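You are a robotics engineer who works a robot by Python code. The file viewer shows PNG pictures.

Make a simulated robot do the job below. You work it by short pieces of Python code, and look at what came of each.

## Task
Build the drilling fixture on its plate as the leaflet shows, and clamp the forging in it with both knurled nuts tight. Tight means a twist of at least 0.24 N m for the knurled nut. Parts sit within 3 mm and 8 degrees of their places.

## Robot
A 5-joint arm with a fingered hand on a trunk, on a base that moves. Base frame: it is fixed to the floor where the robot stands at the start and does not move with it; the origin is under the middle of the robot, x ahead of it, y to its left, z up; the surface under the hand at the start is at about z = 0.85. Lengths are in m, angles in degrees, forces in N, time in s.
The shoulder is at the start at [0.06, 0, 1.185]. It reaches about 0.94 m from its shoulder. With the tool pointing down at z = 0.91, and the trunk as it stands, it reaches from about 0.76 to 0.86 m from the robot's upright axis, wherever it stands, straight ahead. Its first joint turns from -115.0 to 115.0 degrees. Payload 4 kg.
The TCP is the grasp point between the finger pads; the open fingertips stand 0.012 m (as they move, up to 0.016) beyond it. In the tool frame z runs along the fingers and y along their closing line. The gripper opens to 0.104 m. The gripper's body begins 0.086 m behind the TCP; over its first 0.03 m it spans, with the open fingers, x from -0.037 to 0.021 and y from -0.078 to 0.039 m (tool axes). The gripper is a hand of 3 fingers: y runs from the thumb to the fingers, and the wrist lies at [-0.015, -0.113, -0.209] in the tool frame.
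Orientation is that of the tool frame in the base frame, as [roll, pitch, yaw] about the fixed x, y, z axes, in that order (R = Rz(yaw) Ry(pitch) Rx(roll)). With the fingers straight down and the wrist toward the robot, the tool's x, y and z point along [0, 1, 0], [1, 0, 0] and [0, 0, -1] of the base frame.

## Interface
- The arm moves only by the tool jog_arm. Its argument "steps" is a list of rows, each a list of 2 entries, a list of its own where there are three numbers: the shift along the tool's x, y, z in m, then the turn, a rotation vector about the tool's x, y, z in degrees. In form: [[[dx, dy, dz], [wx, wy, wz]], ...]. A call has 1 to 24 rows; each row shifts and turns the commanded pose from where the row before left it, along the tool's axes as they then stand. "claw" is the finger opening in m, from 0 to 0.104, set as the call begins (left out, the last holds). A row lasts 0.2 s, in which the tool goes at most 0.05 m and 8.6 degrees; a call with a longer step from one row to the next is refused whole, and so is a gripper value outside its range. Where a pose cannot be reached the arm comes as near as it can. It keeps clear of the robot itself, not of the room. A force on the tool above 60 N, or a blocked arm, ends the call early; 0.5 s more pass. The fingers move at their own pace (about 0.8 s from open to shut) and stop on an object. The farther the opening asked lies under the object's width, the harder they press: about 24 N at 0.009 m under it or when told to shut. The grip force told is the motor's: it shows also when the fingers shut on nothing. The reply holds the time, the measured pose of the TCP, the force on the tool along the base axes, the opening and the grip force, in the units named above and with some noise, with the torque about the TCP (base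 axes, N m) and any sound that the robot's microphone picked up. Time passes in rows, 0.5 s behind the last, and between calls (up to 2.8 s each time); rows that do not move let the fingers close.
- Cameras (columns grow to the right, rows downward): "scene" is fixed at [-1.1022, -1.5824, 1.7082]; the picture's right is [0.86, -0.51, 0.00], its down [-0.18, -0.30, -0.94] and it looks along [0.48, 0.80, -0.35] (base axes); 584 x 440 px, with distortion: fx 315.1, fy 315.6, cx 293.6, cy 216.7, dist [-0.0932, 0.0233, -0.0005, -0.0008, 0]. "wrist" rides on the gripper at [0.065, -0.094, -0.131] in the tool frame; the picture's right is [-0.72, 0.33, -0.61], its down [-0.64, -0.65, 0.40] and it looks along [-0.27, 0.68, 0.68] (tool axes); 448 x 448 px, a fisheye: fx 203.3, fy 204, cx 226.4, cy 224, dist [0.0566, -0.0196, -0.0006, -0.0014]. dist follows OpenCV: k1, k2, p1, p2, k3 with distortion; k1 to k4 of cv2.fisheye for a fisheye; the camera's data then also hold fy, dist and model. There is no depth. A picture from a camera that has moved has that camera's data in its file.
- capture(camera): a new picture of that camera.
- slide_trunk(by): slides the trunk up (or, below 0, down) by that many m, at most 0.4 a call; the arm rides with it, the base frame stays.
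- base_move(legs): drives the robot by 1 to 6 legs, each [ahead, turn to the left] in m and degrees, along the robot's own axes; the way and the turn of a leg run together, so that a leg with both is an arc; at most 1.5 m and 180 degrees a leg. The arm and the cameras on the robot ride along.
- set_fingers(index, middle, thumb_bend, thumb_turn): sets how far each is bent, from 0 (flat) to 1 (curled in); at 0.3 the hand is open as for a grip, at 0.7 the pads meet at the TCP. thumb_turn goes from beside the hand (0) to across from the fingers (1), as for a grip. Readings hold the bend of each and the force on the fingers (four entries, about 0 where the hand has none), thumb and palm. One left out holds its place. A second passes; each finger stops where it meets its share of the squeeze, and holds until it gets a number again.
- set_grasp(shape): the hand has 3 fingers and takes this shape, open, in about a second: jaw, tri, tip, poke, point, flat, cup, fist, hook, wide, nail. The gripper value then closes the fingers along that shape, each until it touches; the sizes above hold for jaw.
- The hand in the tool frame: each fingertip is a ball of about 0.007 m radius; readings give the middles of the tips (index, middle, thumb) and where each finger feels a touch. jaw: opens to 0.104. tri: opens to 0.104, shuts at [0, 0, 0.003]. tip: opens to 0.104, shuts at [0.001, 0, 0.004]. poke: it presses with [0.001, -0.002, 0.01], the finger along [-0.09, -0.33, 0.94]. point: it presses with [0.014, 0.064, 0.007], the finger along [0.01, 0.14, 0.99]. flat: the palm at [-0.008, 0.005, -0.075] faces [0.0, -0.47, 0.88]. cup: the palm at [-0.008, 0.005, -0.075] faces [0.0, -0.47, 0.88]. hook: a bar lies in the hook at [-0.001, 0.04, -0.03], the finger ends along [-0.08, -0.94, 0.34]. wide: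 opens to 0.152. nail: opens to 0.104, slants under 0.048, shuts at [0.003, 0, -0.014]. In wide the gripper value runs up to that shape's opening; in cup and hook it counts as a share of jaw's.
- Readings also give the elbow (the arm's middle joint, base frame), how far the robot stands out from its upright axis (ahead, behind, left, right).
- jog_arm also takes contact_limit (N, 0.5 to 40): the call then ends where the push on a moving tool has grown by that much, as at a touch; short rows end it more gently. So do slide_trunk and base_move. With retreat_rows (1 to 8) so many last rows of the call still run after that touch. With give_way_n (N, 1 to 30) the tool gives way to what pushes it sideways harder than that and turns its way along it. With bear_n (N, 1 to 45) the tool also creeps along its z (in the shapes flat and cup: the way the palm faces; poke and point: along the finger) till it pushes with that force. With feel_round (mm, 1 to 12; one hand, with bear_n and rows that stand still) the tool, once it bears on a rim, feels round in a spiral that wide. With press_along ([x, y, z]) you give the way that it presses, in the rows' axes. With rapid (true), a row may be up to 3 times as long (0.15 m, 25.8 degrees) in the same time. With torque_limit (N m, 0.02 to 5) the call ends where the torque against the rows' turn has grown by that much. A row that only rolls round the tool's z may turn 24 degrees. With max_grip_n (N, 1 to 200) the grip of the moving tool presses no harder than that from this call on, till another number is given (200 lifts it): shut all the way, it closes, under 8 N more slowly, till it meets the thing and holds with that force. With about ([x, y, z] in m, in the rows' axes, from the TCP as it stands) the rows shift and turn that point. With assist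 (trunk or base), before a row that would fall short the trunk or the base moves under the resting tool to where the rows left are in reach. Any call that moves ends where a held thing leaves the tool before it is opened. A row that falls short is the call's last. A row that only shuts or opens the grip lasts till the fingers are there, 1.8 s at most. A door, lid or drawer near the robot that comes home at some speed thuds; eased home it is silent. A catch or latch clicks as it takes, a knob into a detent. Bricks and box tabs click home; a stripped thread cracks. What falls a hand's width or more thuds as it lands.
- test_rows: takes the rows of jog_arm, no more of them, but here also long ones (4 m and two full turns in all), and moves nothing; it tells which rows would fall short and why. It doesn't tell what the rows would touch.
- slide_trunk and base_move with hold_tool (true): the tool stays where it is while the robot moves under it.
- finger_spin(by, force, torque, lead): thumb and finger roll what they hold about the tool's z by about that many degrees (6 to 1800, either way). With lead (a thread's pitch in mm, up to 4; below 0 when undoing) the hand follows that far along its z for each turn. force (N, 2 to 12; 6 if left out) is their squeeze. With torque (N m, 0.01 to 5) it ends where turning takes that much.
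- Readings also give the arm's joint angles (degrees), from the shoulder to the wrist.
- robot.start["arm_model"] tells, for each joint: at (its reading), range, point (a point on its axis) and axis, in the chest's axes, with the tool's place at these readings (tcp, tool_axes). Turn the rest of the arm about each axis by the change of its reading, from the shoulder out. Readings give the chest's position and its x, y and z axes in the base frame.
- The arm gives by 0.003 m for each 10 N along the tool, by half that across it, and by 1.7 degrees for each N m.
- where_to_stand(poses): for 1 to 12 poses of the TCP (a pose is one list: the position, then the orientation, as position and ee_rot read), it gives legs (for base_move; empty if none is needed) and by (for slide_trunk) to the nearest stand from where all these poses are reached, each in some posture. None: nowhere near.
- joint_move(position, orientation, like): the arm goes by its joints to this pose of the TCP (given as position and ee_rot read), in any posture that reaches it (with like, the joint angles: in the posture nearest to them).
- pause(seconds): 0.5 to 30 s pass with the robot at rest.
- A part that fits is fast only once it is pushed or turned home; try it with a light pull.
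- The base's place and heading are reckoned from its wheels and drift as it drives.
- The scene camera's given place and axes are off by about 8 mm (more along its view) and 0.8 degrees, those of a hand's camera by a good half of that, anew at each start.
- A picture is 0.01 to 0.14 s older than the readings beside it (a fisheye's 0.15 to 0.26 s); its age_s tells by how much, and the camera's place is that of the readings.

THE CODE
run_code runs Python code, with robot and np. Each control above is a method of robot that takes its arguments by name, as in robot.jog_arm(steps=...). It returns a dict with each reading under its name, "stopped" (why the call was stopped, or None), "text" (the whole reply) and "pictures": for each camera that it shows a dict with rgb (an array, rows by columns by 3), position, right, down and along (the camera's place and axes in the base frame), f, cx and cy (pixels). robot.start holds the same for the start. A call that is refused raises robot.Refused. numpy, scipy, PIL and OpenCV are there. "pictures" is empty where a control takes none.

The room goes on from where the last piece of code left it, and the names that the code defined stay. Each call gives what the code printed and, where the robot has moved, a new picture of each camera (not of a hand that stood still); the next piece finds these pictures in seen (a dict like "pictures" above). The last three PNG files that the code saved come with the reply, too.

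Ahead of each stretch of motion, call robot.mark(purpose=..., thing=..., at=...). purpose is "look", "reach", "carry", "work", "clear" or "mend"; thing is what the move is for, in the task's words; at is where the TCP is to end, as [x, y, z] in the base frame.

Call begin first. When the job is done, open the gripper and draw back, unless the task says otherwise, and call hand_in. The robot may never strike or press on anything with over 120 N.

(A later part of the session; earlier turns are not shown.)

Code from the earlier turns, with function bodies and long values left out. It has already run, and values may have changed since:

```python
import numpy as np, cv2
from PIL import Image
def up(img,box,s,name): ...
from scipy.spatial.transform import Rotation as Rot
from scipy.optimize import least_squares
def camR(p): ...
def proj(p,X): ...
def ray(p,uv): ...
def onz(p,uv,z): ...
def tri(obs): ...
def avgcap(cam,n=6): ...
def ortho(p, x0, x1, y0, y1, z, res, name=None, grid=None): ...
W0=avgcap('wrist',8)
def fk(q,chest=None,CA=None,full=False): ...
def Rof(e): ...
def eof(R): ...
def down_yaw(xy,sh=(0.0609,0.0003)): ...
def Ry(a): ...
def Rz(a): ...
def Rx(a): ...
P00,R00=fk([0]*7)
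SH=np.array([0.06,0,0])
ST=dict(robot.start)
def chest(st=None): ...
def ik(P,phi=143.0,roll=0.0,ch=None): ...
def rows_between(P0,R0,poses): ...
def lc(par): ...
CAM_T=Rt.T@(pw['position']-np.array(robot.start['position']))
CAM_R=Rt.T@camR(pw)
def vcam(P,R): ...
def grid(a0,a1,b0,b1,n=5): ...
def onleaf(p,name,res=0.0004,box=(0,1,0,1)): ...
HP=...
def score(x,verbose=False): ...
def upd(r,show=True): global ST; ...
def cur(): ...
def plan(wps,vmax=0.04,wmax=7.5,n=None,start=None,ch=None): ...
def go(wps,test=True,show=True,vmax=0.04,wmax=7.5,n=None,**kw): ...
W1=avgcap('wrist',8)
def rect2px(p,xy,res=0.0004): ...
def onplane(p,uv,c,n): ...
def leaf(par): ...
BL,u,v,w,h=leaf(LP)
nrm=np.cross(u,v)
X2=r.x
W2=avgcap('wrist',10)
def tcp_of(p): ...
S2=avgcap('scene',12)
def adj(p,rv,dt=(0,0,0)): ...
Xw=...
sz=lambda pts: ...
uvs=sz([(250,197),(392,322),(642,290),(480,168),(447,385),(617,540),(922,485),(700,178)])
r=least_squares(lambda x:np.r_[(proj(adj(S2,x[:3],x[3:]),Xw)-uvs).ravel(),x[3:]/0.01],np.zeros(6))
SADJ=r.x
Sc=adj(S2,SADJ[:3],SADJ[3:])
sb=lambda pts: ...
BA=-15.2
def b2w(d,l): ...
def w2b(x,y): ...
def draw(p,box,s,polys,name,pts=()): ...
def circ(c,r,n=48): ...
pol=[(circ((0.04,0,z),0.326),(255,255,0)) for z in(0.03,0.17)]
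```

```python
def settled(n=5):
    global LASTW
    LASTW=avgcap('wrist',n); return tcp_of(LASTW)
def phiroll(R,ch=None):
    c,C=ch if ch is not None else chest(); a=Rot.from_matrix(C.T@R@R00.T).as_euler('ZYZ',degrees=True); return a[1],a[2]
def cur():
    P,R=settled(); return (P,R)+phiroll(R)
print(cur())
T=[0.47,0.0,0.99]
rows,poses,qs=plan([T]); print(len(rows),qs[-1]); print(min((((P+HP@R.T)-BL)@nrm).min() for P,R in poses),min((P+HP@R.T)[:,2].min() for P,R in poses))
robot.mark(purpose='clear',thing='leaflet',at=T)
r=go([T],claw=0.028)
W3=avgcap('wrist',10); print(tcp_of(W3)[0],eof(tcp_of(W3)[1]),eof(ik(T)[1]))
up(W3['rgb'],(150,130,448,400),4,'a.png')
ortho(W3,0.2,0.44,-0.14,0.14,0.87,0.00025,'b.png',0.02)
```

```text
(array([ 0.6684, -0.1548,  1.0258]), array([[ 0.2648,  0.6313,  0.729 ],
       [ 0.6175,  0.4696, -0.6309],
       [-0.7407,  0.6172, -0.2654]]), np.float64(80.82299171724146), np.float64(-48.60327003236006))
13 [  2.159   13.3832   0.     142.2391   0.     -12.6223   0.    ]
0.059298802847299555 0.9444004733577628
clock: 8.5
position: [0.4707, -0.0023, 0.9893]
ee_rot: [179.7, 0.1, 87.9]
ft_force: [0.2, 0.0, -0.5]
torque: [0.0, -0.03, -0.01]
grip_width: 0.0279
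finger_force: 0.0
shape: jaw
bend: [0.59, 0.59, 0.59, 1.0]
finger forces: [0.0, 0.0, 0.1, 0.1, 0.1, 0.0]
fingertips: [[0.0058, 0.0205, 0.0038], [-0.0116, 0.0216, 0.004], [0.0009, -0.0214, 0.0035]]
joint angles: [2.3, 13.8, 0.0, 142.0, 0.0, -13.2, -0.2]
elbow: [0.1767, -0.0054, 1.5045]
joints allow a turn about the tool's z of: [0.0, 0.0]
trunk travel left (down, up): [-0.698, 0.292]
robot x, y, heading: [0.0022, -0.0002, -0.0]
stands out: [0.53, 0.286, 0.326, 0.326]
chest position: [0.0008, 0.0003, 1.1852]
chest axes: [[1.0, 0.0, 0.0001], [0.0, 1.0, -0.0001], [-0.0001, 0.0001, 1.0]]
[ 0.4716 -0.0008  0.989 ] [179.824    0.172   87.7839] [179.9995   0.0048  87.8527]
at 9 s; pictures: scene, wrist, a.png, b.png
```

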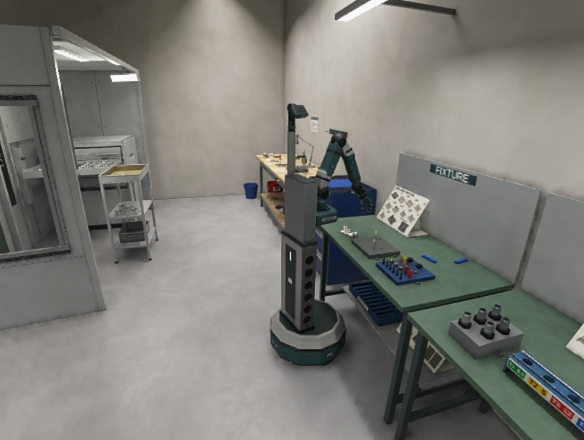

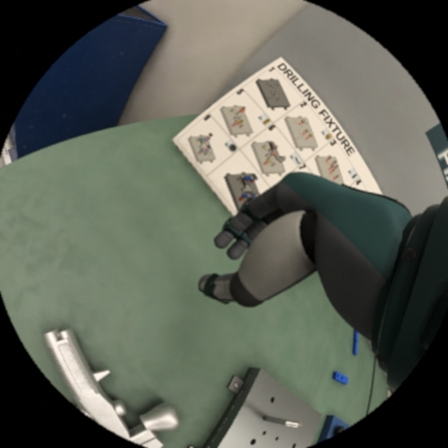

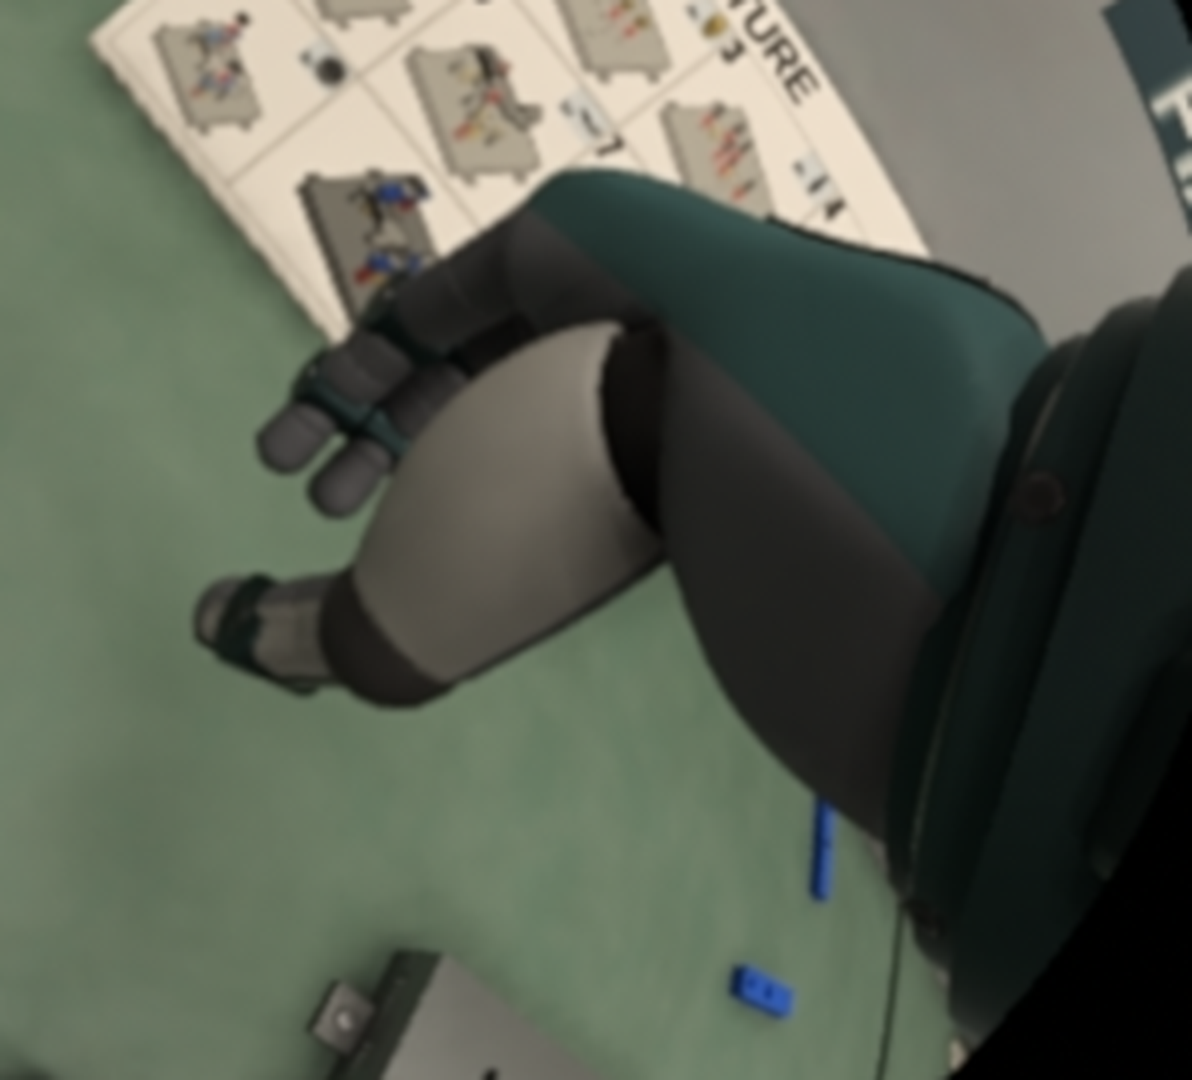

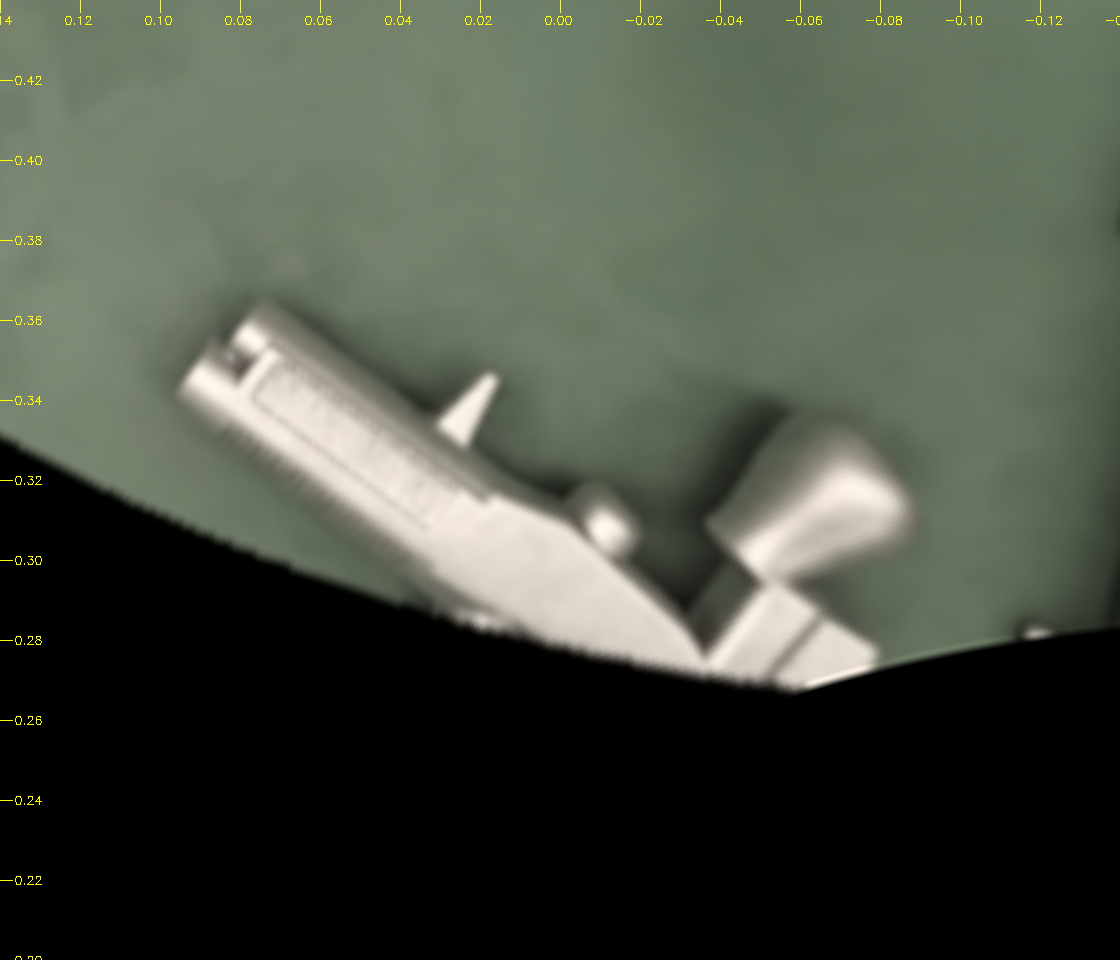

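```python
def toolcam(p):
    q=vcam(np.zeros(3),np.eye(3)); q['rgb']=p['rgb']; q['rgbf']=p.get('rgbf',p['rgb']); return q
def side(p,x,name,res=0.00015,yr=(-0.08,0.08),zr=(-0.11,0.05),gain=1.6,pts=()):
    q=toolcam(p); Y,Z=np.meshgrid(np.arange(yr[0],yr[1],res),np.arange(zr[0],zr[1],res))
    uv=proj(q,np.c_[np.full(Y.size,x),Y.ravel(),Z.ravel()]).astype(np.float32)
    im=cv2.remap(q['rgbf'],uv[:,0].reshape(Y.shape),uv[:,1].reshape(Y.shape),cv2.INTER_CUBIC); im=np.ascontiguousarray(np.clip(im*gain,0,255).astype(np.uint8))
    for y in np.arange(np.ceil(yr[0]*100),yr[1]*100):
        for z in np.arange(np.ceil(zr[0]*100),zr[1]*100):
            cv2.circle(im,(int((y/100-yr[0])/res),int((z/100-zr[0])/res)),2 if (y and z) else 4,(255,255,0),-1)
    for X in pts:
        X=np.array(X); t=(x-CAM_T[0])/(X[0]-CAM_T[0]); Xp=CAM_T+t*(X-CAM_T); cv2.drawMarker(im,(int((Xp[1]-yr[0])/res),int((Xp[2]-zr[0])/res)),(255,0,0),0,15,2)
    Image.fromarray(im).save(name)
side(W3,0.001,'a.png',pts=ST['fingertips'])
tc=toolcam(W3)
def ballring(c,r,cp=None,n=40):
    c=np.array(c); d=c-(CAM_T if cp is None else cp); d/=np.linalg.norm(d); a=np.cross(d,[0.3,0.2,1]); a/=np.linalg.norm(a); b=np.cross(d,a); t=np.linspace(0,2*np.pi,n)[:,None]; return c+r*(np.cos(t)*a+np.sin(t)*b)
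draw(tc,(185,200,285,320),9,[(ballring(c,0.007),(255,255,0)) for c in ST['fingertips']],'b.png')
draw(toolcam(W0),(165,180,285,350),6,[(ballring(c,0.007),(255,255,0)) for c in robot.start['fingertips']],'c.png')
```

```text
at 9 s; pictures: a.png, b.png, c.png
```

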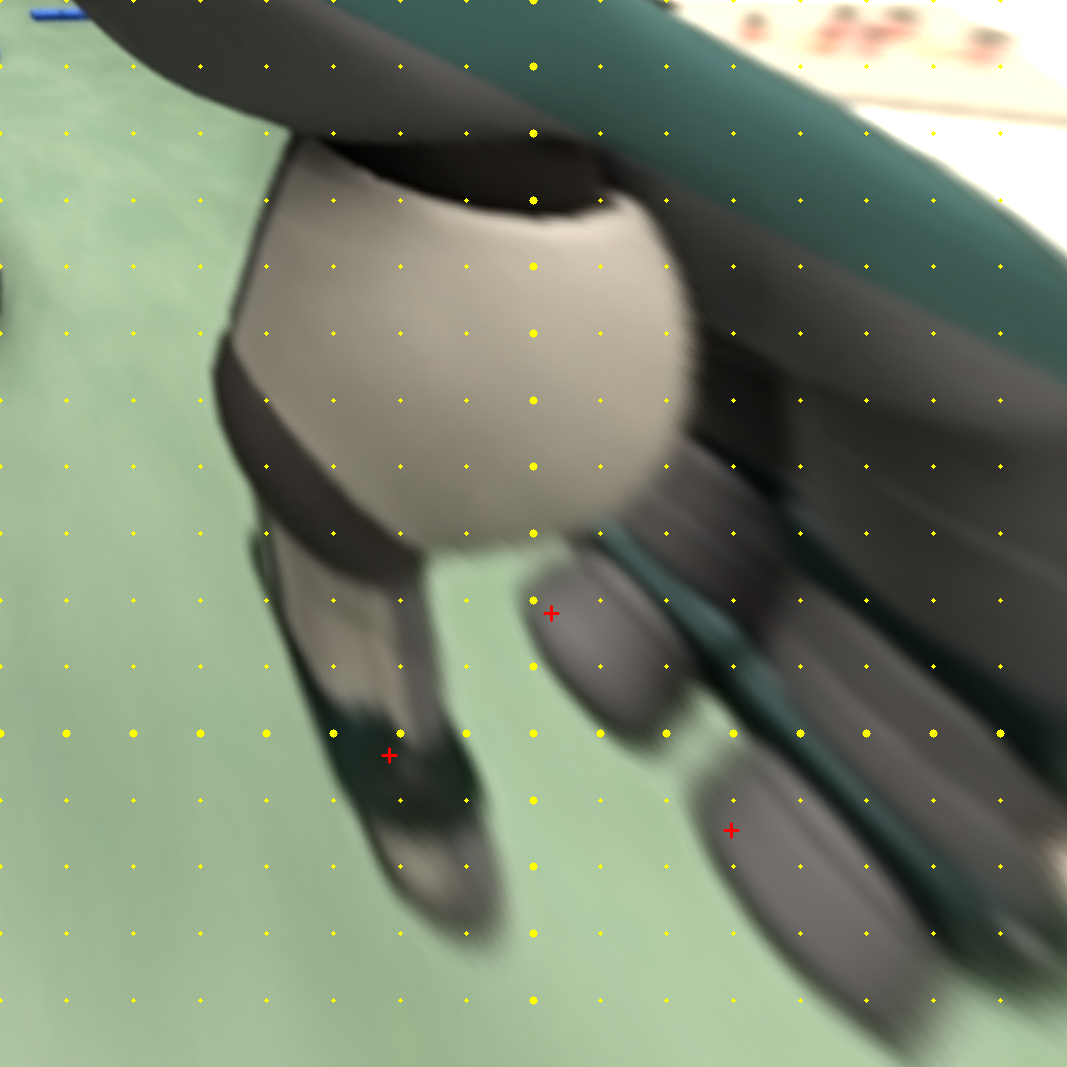

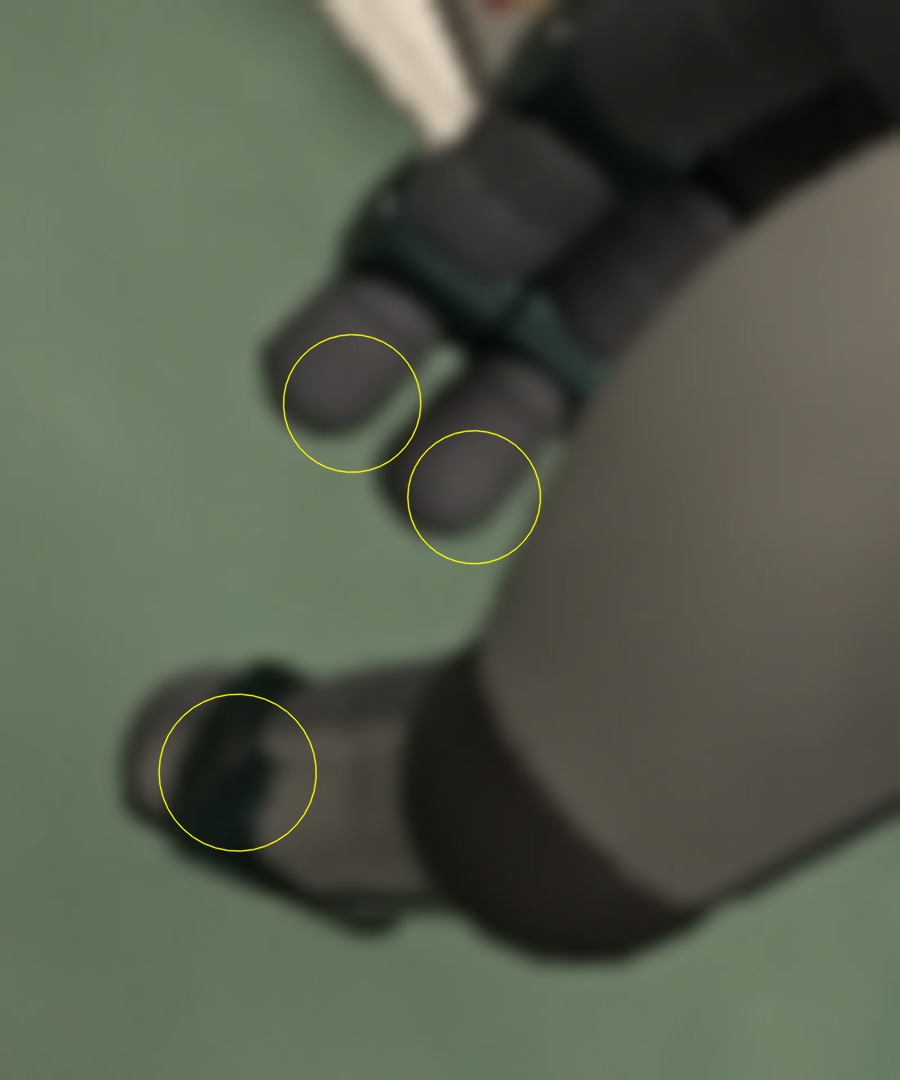

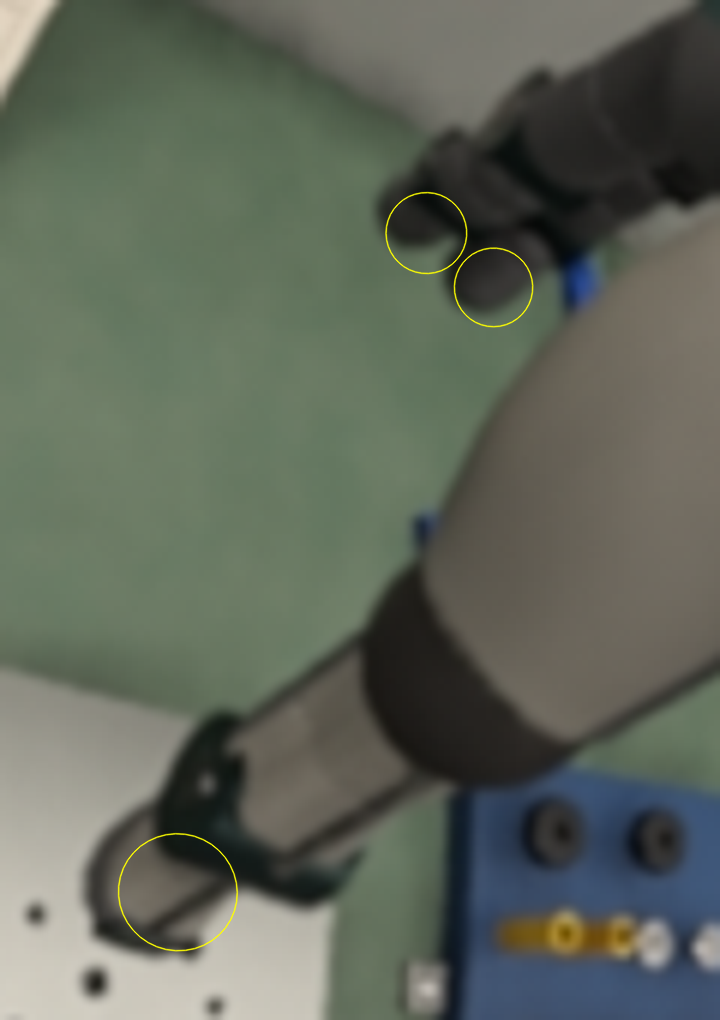

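```python
def tips_at(op):
    return np.array([[0.006,0.0068+op/2*0.99,0.004],[-0.0113,0.0075+op/2,0.004],[0.0007,-0.0075-op/2*0.99,0.003]])
def handcaps(op=None,tips=None):
    T=tips_at(op) if tips is None else np.array(tips); caps=[]
    for t,m,b in[(T[0],np.array([0.014,0.031,-0.075]),0.017),(T[1],np.array([-0.008,0.031,-0.075]),0.021)]:
        d=t-m; n=np.array([0,d[2],-d[1]]); n/=np.linalg.norm(n); pip=m+.53*d+b*n; dip=m+.82*d+b*.62*n
        caps+=[(m,pip,.0098),(pip,dip,.0085),(dip,t,.007)]
    m=np.array([0.007,-0.032,-0.088]); t=T[2]; d=t-m; n=np.array([0,-d[2],d[1]]); n/=np.linalg.norm(n)
    mcp=m+.42*d+.008*n; ip=m+.76*d+.008*n
    caps+=[(m,m+.15*d,.015),(m,mcp,.011),(mcp,ip,.009),(ip,t,.0075)]
    caps+=[(np.array([x,0.025,-0.078]),np.array([x,-0.06,-0.125]),.013) for x in(0.011,-0.002,-0.015)]
    return caps
def spheres(caps,step=0.003):
    S=[]
    for a,b,r in caps:
        n=max(2,int(np.linalg.norm(b-a)/step)); S+=[np.r_[a+(b-a)*t,r] for t in np.linspace(0,1,n)]
    return np.array(S)
# rough camera offset from the fingertip outlines
obs=[(ST['fingertips'][0],np.array([327,372])/9+[184.5,199.5]),(ST['fingertips'][1],np.array([446,470])/9+[184.5,199.5]),(ST['fingertips'][2],np.array([198,745])/9+[184.5,199.5]),
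     (robot.start['fingertips'][0],np.array([412,208])/6+[164.5,179.5]),(robot.start['fingertips'][1],np.array([483,272])/6+[164.5,179.5]),(robot.start['fingertips'][2],np.array([143,885])/6+[164.5,179.5])]
Xo=np.array([o[0] for o in obs]); Uo=np.array([o[1] for o in obs])
r=least_squares(lambda x:np.r_[(proj(adj(tc,x[:3],x[3:]),Xo)-Uo).ravel()/.7,x[:3]/np.radians(.4),x[3:]/.004],np.zeros(6)); print(np.degrees(r.x[:3]),r.x[3:],r.fun.round(1)); HE=r.x
for p,tp,nm in[(W3,ST['fingertips'],'a.png'),(W0,robot.start['fingertips'],'b.png')]:
    q=adj(toolcam(p),HE[:3],HE[3:]); q['rgb']=np.clip(q['rgbf']*1.5,0,255).astype(np.uint8)
    draw(q,(165,160,345,350),5,[(ballring(s[:3],s[3],q['position']),(255,255,0)) for s in spheres(handcaps(tips=tp)[:10],0.02)],nm)
```

```text
[ 0.1185 -0.1325 -0.1366] [-0.0055  0.002   0.0029] [-0.6  0.1  0.5  0.1  0.2  0.6 -0.   0.8 -0.5 -1.   0.3 -0.4  0.3 -0.3 -0.3 -1.4  0.5  0.7]
at 9 s; pictures: a.png, b.png
```

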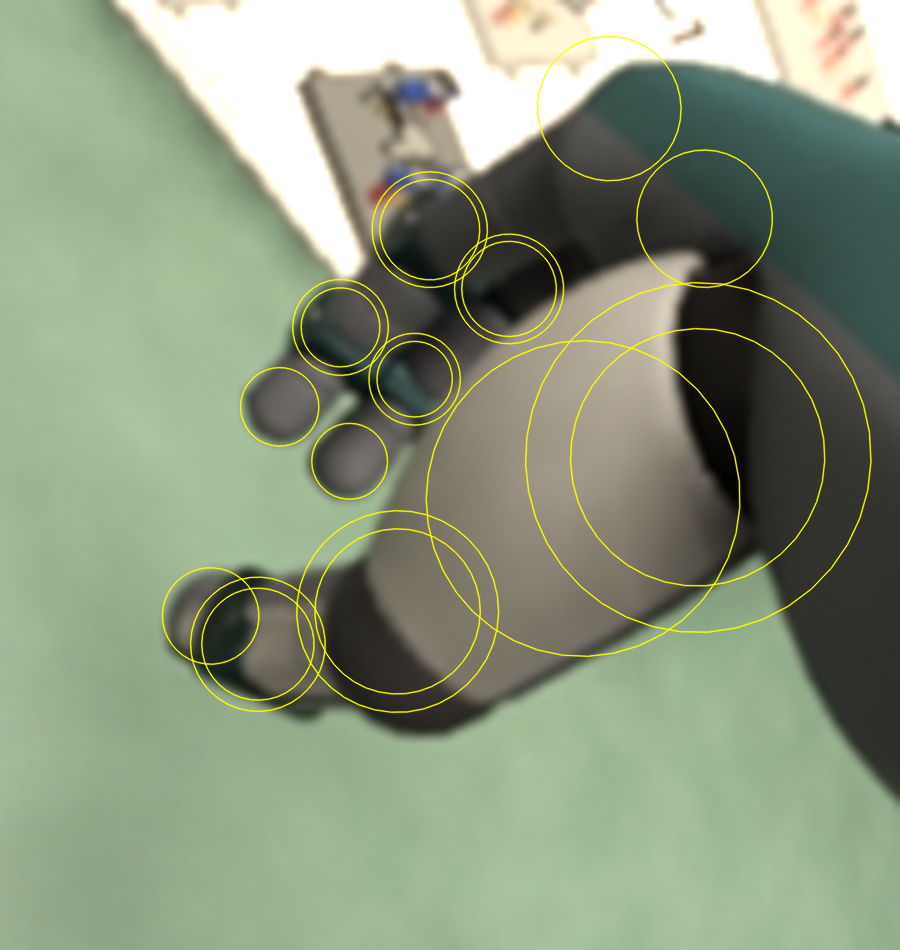

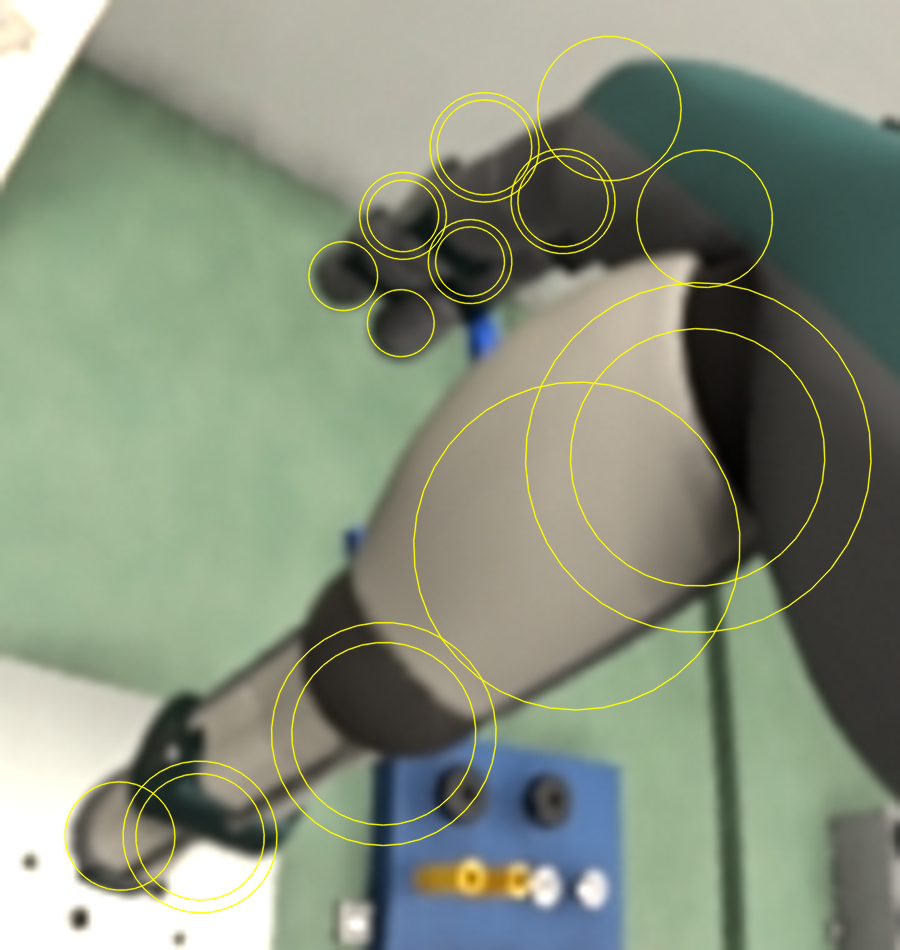

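```python
PL=dict(SL=(0.358,-0.232),SR=(0.243,-0.328),HL=(0.390,-0.243),HR=(0.209,-0.322),A=(0.312,-0.226),B=(0.289,-0.305),C=(0.297,-0.351),
 P1=(0.293,-0.201),P2=(0.329,-0.245),P3=(0.318,-0.284),P4=(0.275,-0.270),P5=(0.266,-0.298),P6=(0.271,-0.357))
PL={k:np.array(v_) for k,v_ in PL.items()}
def clear(P,R,S,cyls):
    X=P+S[:,:3]@R.T; best=1,None
    for nm,(x,y,r_,z1) in cyls.items():
        dr=np.hypot(X[:,0]-x,X[:,1]-y)-r_; dz=X[:,2]-z1
        d=np.where(dz>0,np.hypot(np.maximum(dr,0),dz),dr)-S[:,3]
        if d.min()<best[0]: best=d.min(),nm
    return best
def lean_pr(al,pitch=0):
    # phi, roll for a sideways lean al about the closing line (and a pitch about x)
    R=np.array([[0,1,0],[1,0,0],[0,0,-1.]])@Rx(pitch)@Ry(al); a=Rot.from_matrix(R@R00.T).as_euler('ZYZ',degrees=True); return a[1],a[2]
def chest_for(shb,head,zc=1.355):
    hw=head+BA; C=Rz(hw); s=np.r_[b2w(*shb),zc]; return s-C@SH,C
studs={k:(*PL[k],0.004,0.95) for k in('SL','SR')}
spec={k:(0.875+0.018,0.026) for k in 'ABC'}; spec.update({'P%d'%i:(0.875+0.034,0.016) for i in range(1,7)}); spec.update(HL=(0.875+0.041,0.026),HR=(0.875+0.041,0.026))
SP={op:spheres(handcaps(op)) for op in(0.016,0.026)}
for shb in[(0.058,0.016),(-0.05,0.05),(-0.1,-0.05),(-0.06,-0.385),(0.0,-0.42),(-0.03,-0.46),(-0.05,-0.52),(-0.1,-0.6)]:
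    ch=chest_for(shb,0); out=[]
    for k,(z,op) in spec.items():
        c=[]
        for al in(0,-15,15):
            P=np.r_[PL[k],z]; q,R,ok=ik(P,*lean_pr(al),ch); c.append(clear(P,R,SP[op],studs)[0]*1000)
        out.append('%s %d'%(k,c[0])+('' if c[0]>5 else '(%d,%d)'%(c[1],c[2])))
    print(shb,' | '.join(out))
print(lean_pr(15),lean_pr(-15))
```

```text
(0.058, 0.016) A 2(-8,21) | B 33 | C 25 | P1 18 | P2 12 | P3 48 | P4 36 | P5 13 | P6 3(0,2) | HL 0(-6,4) | HR 12
(-0.05, 0.05) A 0(-6,20) | B 34 | C 22 | P1 18 | P2 12 | P3 50 | P4 39 | P5 15 | P6 0(-2,0) | HL 0(-7,3) | HR 8
(-0.1, -0.05) A -7(-12,13) | B 35 | C 15 | P1 16 | P2 7 | P3 48 | P4 44 | P5 19 | P6 -4(-7,-4) | HL -6(-11,-2) | HR 0(-10,10)
(-0.06, -0.385) A -6(10,-8) | B 11 | C 11 | P1 26 | P2 -11(-9,0) | P3 23 | P4 37 | P5 16 | P6 10 | HL 0(4,-5) | HR -9(-1,-11)
(0.0, -0.42) A 0(13,-4) | B 7 | C 13 | P1 32 | P2 -7(-12,-3) | P3 19 | P4 37 | P5 12 | P6 14 | HL 4(7,-1) | HR -8(1,-8)
(-0.03, -0.46) A 0(14,-4) | B 6 | C 15 | P1 33 | P2 -6(-11,-4) | P3 18 | P4 36 | P5 11 | P6 16 | HL 5 | HR -6(2,-6)
(-0.05, -0.52) A 2(15,-7) | B 4(0,2) | C 18 | P1 35 | P2 -4(-9,-6) | P3 16 | P4 34 | P5 9 | P6 19 | HL 7 | HR -4(4,-5)
(-0.1, -0.6) A 4(16,-9) | B 2(0,1) | C 20 | P1 36 | P2 -3(-8,-7) | P3 14 | P4 32 | P5 7 | P6 21 | HL 8 | HR -2(5,-8)
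(np.float64(140.4770863232189), np.float64(23.996550314519396)) (np.float64(140.47661491321645), np.float64(-23.998707606944688))
at 9 s; pictures: none, as the robot has not moved
```

```python
def Rtool(beta,al=0,pitch=0):
    # closing line at bench bearing beta
    return Rz(beta+BA)@np.array([[0,1,0],[1,0,0],[0,0,-1.]])@Rx(pitch)@Ry(al)
TR={}
for i in range(6): TR['p%d'%i]=(*b2w(0.287,-0.435-0.033*i),0.004,0.917)
for i in range(3): TR['r%d'%i]=(*b2w(0.343,-0.437-0.0415*i),0.008,0.892)
for i in range(2): TR['h%d'%i]=(*b2w(0.343,-0.5615-0.0415*i),0.008,0.922); TR['s%d'%i]=(*b2w(0.40,-0.436-0.0415*i),0.008,0.918)
betas=np.arange(-70,71,10); print('beta',betas)
def row(xy,z,op,obs,al=0): return np.array([int(round(clear(np.r_[xy,z],Rtool(b,al),SP[op],obs)[0]*1000)) for b in betas])
for k,(z,op) in spec.items(): print(k,row(PL[k],z,op,studs))
for nm,gone,z,op in[('r0',[],.888,.026),('r1',['r0'],.888,.026),('r2',['r0','r1'],.888,.026),('p0',['r0','r1','r2'],.905,.016),('p3',['r0','r1','r2','p0','p1','p2'],.905,.016),('p5',['r0','r1','r2'],.905,.016),('p2',['r0','r1','r2','p5','p4','p3'],.905,.016),('h0',['r0','r1','r2']+['p%d'%i for i in range(6)],.913,.026),('h1',['r0','r1','r2']+['p%d'%i for i in range(6)],.913,.026)]:
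    obs={k:v_ for k,v_ in TR.items() if k!=nm and k not in gone}; print(nm,row(TR[nm][:2],z,op,obs))
```

```text
beta [-70 -60 -50 -40 -30 -20 -10   0  10  20  30  40  50  60  70]
A [ 27  21  15   9   2  -3  -9  -8  -6 -14  -6   2   8  14  18]
B [23 27 31 33 35 35 30 24 18 12  6  2  1  3  7]
C [41 36 30 23 18 13  9  8 10 14 18 24 28 33 38]
P1 [37 31 26 21 18 18 16 14 15 19 25 32 40 45 49]
P2 [ 18  21  19  16  13  10   6   1  -4 -10 -10  -4  -8 -11  -6]
P3 [28 34 39 45 51 50 44 37 31 24 19 14 12 12  9]
P4 [16 22 30 36 41 44 47 44 40 38 37 34 29 24 21]
P5 [ 3  8 11 14 17 20 24 24 22 17 12  8  3 -2 -6]
P6 [15 10  5  0 -4 -4 -1  3  9 14 19 25 29 26 23]
HL [ 21  17  14  10   4  -1  -7 -12  -8  -2   3   9  14  19  22]
HR [ 18  15  11   6   1  -5 -11  -8  -5 -10  -7  -2   2   6  10]
r0 [-5 -4  1  6  3 -2 -4 -3 -8 -6  0  8 13  9  5]
r1 [-5 -4  1  6  3 -2 -4 -3 -8 -6  0  8  6  9  5]
r2 [-13  -6   0   6  10  13  13  15  13  11  11   8   6   6   1]
p0 [-12  -6  -1   3   6   9  12  16  19  20  18  15  11   7   2]
p3 [-12  -6  -1   3   6   6   6   8  13  19  18  15  11   7   2]
p5 [-1  3  7 11  7  4  5  3  1  2  6  7  2 -4 -9]
p2 [-1  3  7 12 16 19 22 20 17 14 11  7  2 -4 -9]
h0 [-11  -6   0   6  10  13  17  22  26  25  21  18  13   9   4]
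h1 [ 2  5 10 15 19 23 27 26 22 18 14  8  3 -3 -7]
at 9 s; pictures: none, as the robot has not moved
```

```python
def handcaps(op=None,tips=None):
    T=tips_at(op) if tips is None else np.array(tips); caps=[]
    for t,m,b in[(T[0],np.array([0.013,0.031,-0.070]),0.013),(T[1],np.array([-0.009,0.031,-0.070]),0.019)]:
        d=t-m; n=np.array([0,d[2],-d[1]]); n/=np.linalg.norm(n); pip=m+.50*d+b*n; dip=m+.79*d+b*.66*n
        caps+=[(m,pip,.0092),(pip,dip,.0085),(dip,t,.007)]
    m=np.array([0.007,-0.032,-0.088]); t=T[2]; d=t-m; n=np.array([0,-d[2],d[1]]); n/=np.linalg.norm(n)
    mcp=m+.42*d+.009*n; ip=m+.74*d+.007*n
    caps+=[(m,m+.15*d,.015),(m,mcp,.011),(mcp,ip,.009),(ip,t,.0075)]
    caps+=[(np.array([x,0.025,-0.075]),np.array([x,-0.06,-0.122]),.013) for x in(0.011,-0.002,-0.015)]
    return caps
q=adj(toolcam(W3),HE[:3],HE[3:]); q['rgb']=np.clip(q['rgbf']*1.5,0,255).astype(np.uint8)
draw(q,(165,160,345,350),5,[(ballring(s[:3],s[3],q['position']),(255,255,0)) for s in spheres(handcaps(tips=ST['fingertips'])[:10],0.02)],'a.png')
SP={op:spheres(handcaps(op),0.004) for op in(0.014,0.023)}
def best(shb,src,gone,dst,z0,z1,op,leans,pitches):
    ch=chest_for(shb,0); obs={k:v_ for k,v_ in TR.items() if k!=src and k not in gone}; res=[]
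    for al in leans:
        for pi in pitches:
            pr=PR[al,pi]; P=np.r_[TR[src][:2],z0]; R=ik(P,*pr,ch)[1]; c0=clear(P,R,SP[op],obs)[0]
            P=np.r_[PL[dst],z1]; R=ik(P,*pr,ch)[1]; c1=clear(P,R,SP[op],studs)[0]
            res.append((min(c0,c1,0.005)-1e-5*(abs(al)+2*abs(pi)),al,pi,c0,c1))
    return max(res)
PR={(a,p):lean_pr(a,p) for a in range(-25,26,5) for p in(-8,0,8)}
for shb in[(0.058,0.016),(-0.1,-0.05),(-0.1,-0.15),(-0.08,-0.25),(-0.06,-0.35),(0.0,-0.42),(-0.03,-0.5),(-0.08,-0.6),(-0.12,-0.75)]:
    out=[]
    for src,gone,dst in[('r0',[],'A'),('r1',['r0'],'B'),('r2',['r0','r1'],'C')]:
        b=best(shb,src,gone,dst,.888,.892,.023,range(-20,21,5),(-8,0,8)); out.append('%s[%d,%d] %.0f/%.0f'%(dst,b[1],b[2],b[3]*1e3,b[4]*1e3))
    for dst in('P2','P5','P6'):
        b=best(shb,'p1',['r0','r1','r2','p0'],dst,.905,.909,.014,range(-15,16,5),(-8,0,8)); out.append('%s[%d,%d] %.0f/%.0f'%(dst,b[1],b[2],b[3]*1e3,b[4]*1e3))
    for dst in('HL','HR'):
        b=best(shb,'h0',['r0','r1','r2']+['p%d'%i for i in range(6)],dst,.913,.917,.023,range(-25,26,5),(-8,0,8)); out.append('%s[%d,%d] %.0f/%.0f'%(dst,b[1],b[2],b[3]*1e3,b[4]*1e3))
    print(shb,' | '.join(out))
```

```text
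(0.058, 0.016) A[-5,-8] 2/0 | B[-15,-8] 5/35 | C[-15,0] 5/22 | P2[-10,8] 0/4 | P5[-15,8] 3/20 | P6[-15,8] 3/3 | HL[25,-8] 1/6 | HR[25,-8] 1/21
(-0.1, -0.05) A[5,-8] 2/3 | B[-5,0] 7/33 | C[-5,0] 6/14 | P2[-5,8] 3/2 | P5[-15,0] 6/24 | P6[-5,8] 3/1 | HL[0,8] -1/-3 | HR[0,0] -1/-0
(-0.1, -0.15) A[10,-8] 3/3 | B[0,0] 7/30 | C[-5,0] 8/10 | P2[0,8] 3/1 | P5[-5,0] 5/25 | P6[0,8] 3/2 | HL[5,8] -3/-5 | HR[5,0] -2/-2
(-0.08, -0.25) A[-20,-8] 3/5 | B[0,0] 6/22 | C[0,0] 8/8 | P2[5,8] 2/1 | P5[0,0] 6/24 | P6[0,8] 6/5 | HL[-25,-8] 16/-0 | HR[-25,8] 20/-2
(-0.06, -0.35) A[-20,-8] 4/11 | B[5,0] 7/14 | C[0,0] 11/9 | P2[15,0] 2/2 | P5[0,0] 9/19 | P6[0,0] 9/8 | HL[-25,-8] 20/6 | HR[-25,8] 23/3
(0.0, -0.42) A[-20,0] 6/16 | B[10,0] 9/7 | C[0,0] 14/14 | P2[15,8] 4/-1 | P5[0,0] 11/13 | P6[0,0] 11/14 | HL[-5,0] 14/5 | HR[-25,0] 23/6
(-0.03, -0.5) A[-15,0] 8/16 | B[15,8] 8/9 | C[0,0] 15/17 | P2[15,8] 10/-4 | P5[0,0] 16/10 | P6[0,0] 16/19 | HL[0,0] 16/7 | HR[-20,0] 25/6
(-0.08, -0.6) A[-10,0] 9/15 | B[-10,8] 7/6 | C[0,0] 14/21 | P2[0,0] 21/-4 | P5[0,0] 21/8 | P6[0,0] 21/22 | HL[0,0] 22/9 | HR[-15,0] 22/6
(-0.12, -0.75) A[-5,0] 11/13 | B[-5,8] 7/7 | C[0,0] 13/25 | P2[-15,8] 10/-3 | P5[0,8] 17/6 | P6[0,0] 17/27 | HL[0,0] 24/12 | HR[-10,0] 19/6
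at 9 s; pictures: a.png
```

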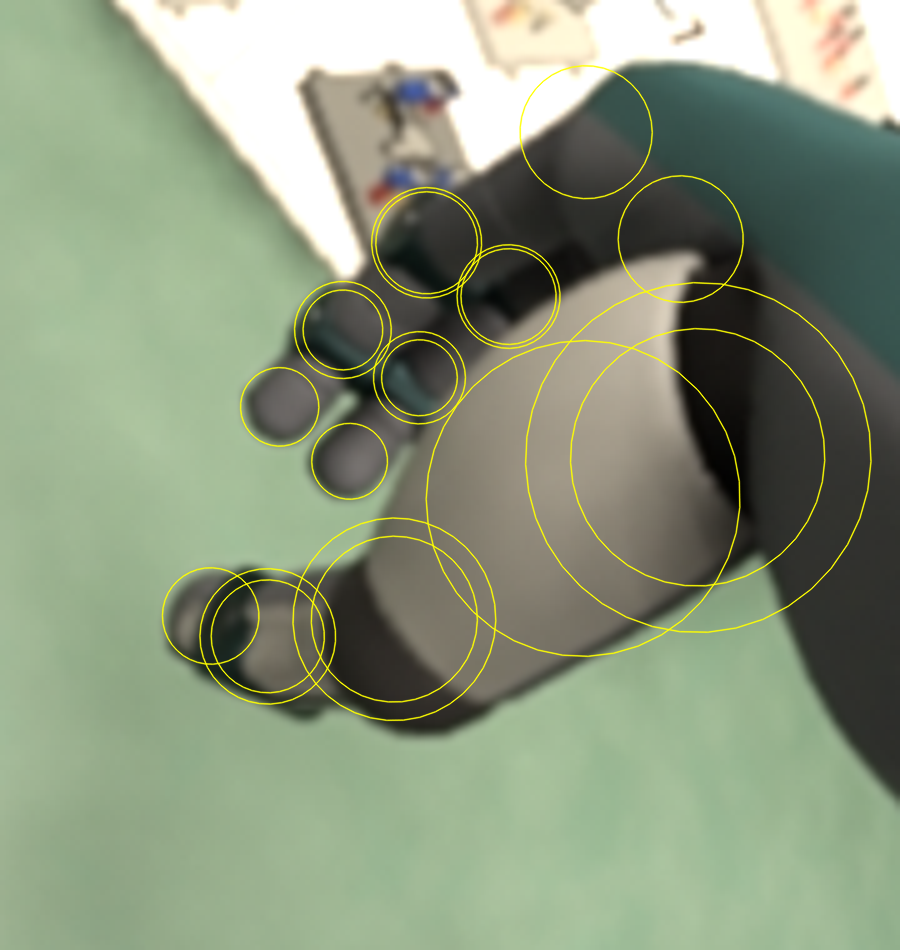

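```python
T=[0.06+0.45*np.cos(np.radians(-68)),0.45*np.sin(np.radians(-68)),1.07]
robot.mark(purpose='reach',thing='rest button',at=T)
upd(robot.slide_trunk(by=0.10),False)
mid=[0.06+0.43*np.cos(np.radians(-34)),0.43*np.sin(np.radians(-34)),1.08]
r=go([mid,T],claw=0.024)
W4=avgcap('wrist',10); print(tcp_of(W4)[0],T)
ortho(adj(W4,[0,0,0]),0.05,0.75,-0.8,-0.3,0.872,0.0006,'a.png',0.05)
```

```text
clock: 13.7
position: [0.2288, -0.4153, 1.0691]
ee_rot: [-179.8, -0.2, 19.9]
ft_force: [0.0, -0.8, -0.1]
torque: [-0.02, 0.01, 0.01]
grip_width: 0.0231
finger_force: 0.1
shape: jaw
bend: [0.61, 0.6, 0.61, 1.0]
finger forces: [0.1, 0.1, 0.1, 0.0, 0.1, 0.0]
fingertips: [[0.0056, 0.0187, 0.0041], [-0.0107, 0.0184, 0.0042], [-0.0004, -0.019, 0.003]]
joint angles: [69.8, 21.0, 0.0, 135.0, 0.0, -12.9, 0.4]
elbow: [0.1129, -0.1455, 1.588]
joints allow a turn about the tool's z of: [0.0, 0.0]
trunk travel left (down, up): [-0.798, 0.192]
robot x, y, heading: [0.0022, -0.0002, -0.0]
stands out: [0.286, 0.286, 0.326, 0.476]
chest position: [-0.0007, -0.0, 1.2846]
chest axes: [[1.0, 0.0, 0.0], [0.0, 1.0, 0.0001], [0.0, -0.0001, 1.0]]
[ 0.2276 -0.4147  1.069 ] [np.float64(0.22857296703716037), np.float64(-0.41723273455505433), 1.07]
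at 14 s; pictures: scene, wrist, a.png
```

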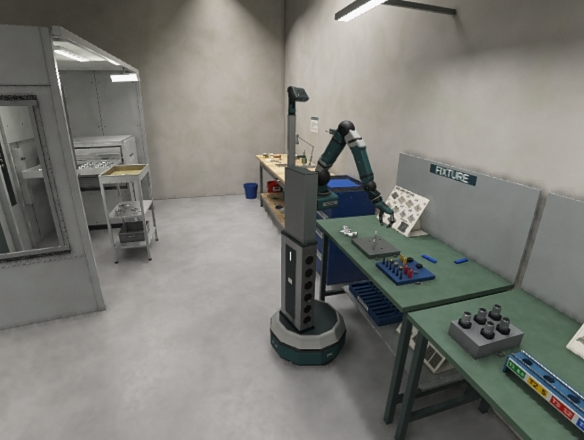

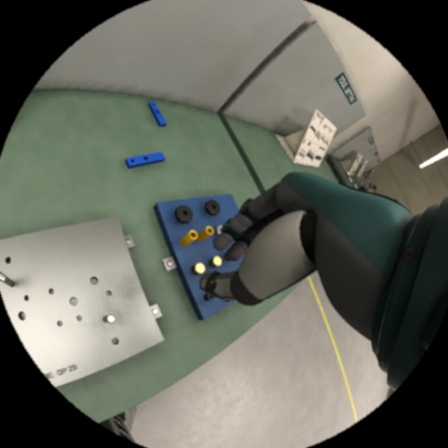

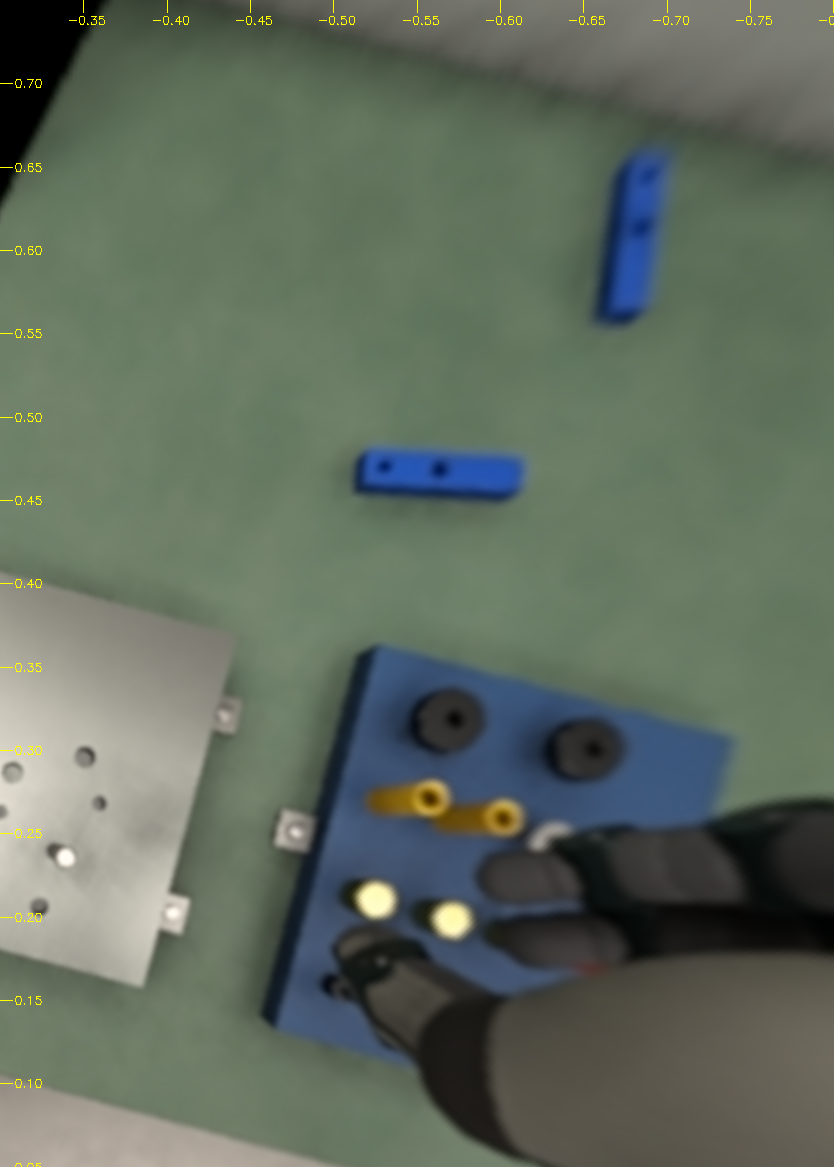

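```python
robot.mark(purpose='reach',thing='rest button',at=np.r_[b2w(0.33,-0.39),1.07].tolist())
r=upd(robot.base_move(legs=[[-0.15,74.8],[-0.51,0]]))
W5=avgcap('wrist',10); print(tcp_of(W5)[0],w2b(*tcp_of(W5)[0][:2]),w2b(*ST['robot x, y, heading'][:2]))
ortho(W5,0.05,0.5,-0.8,-0.1,0.874,0.0005,'a.png',0.05)
```

```text
clock: 19.8
position: [0.221, -0.438, 1.0696]
ee_rot: [-179.8, 0.2, 94.8]
ft_force: [0.0, 0.0, 0.2]
torque: [-0.03, -0.03, 0.04]
grip_width: 0.0231
finger_force: 0.1
shape: jaw
bend: [0.61, 0.6, 0.61, 1.0]
finger forces: [0.0, 0.2, 0.1, 0.0, 0.0, 0.0]
fingertips: [[0.0056, 0.0187, 0.0041], [-0.0107, 0.0184, 0.0042], [-0.0004, -0.019, 0.003]]
joint angles: [69.9, 21.0, 0.0, 135.1, 0.0, -12.9, -0.2]
elbow: [-0.0653, -0.4791, 1.5865]
trunk travel left (down, up): [-0.798, 0.192]
robot x, y, heading: [-0.239, -0.5511, 74.8]
stands out: [0.286, 0.286, 0.326, 0.476]
chest position: [-0.2388, -0.5493, 1.2845]
chest axes: [[0.2649, 0.9643, -0.0004], [-0.9643, 0.2649, 0.0], [0.0002, 0.0004, 1.0]]
[ 0.2205 -0.4391  1.0704] [ 0.3279 -0.3659] [-0.0861 -0.5945]
at 20 s; pictures: scene, wrist, a.png
```

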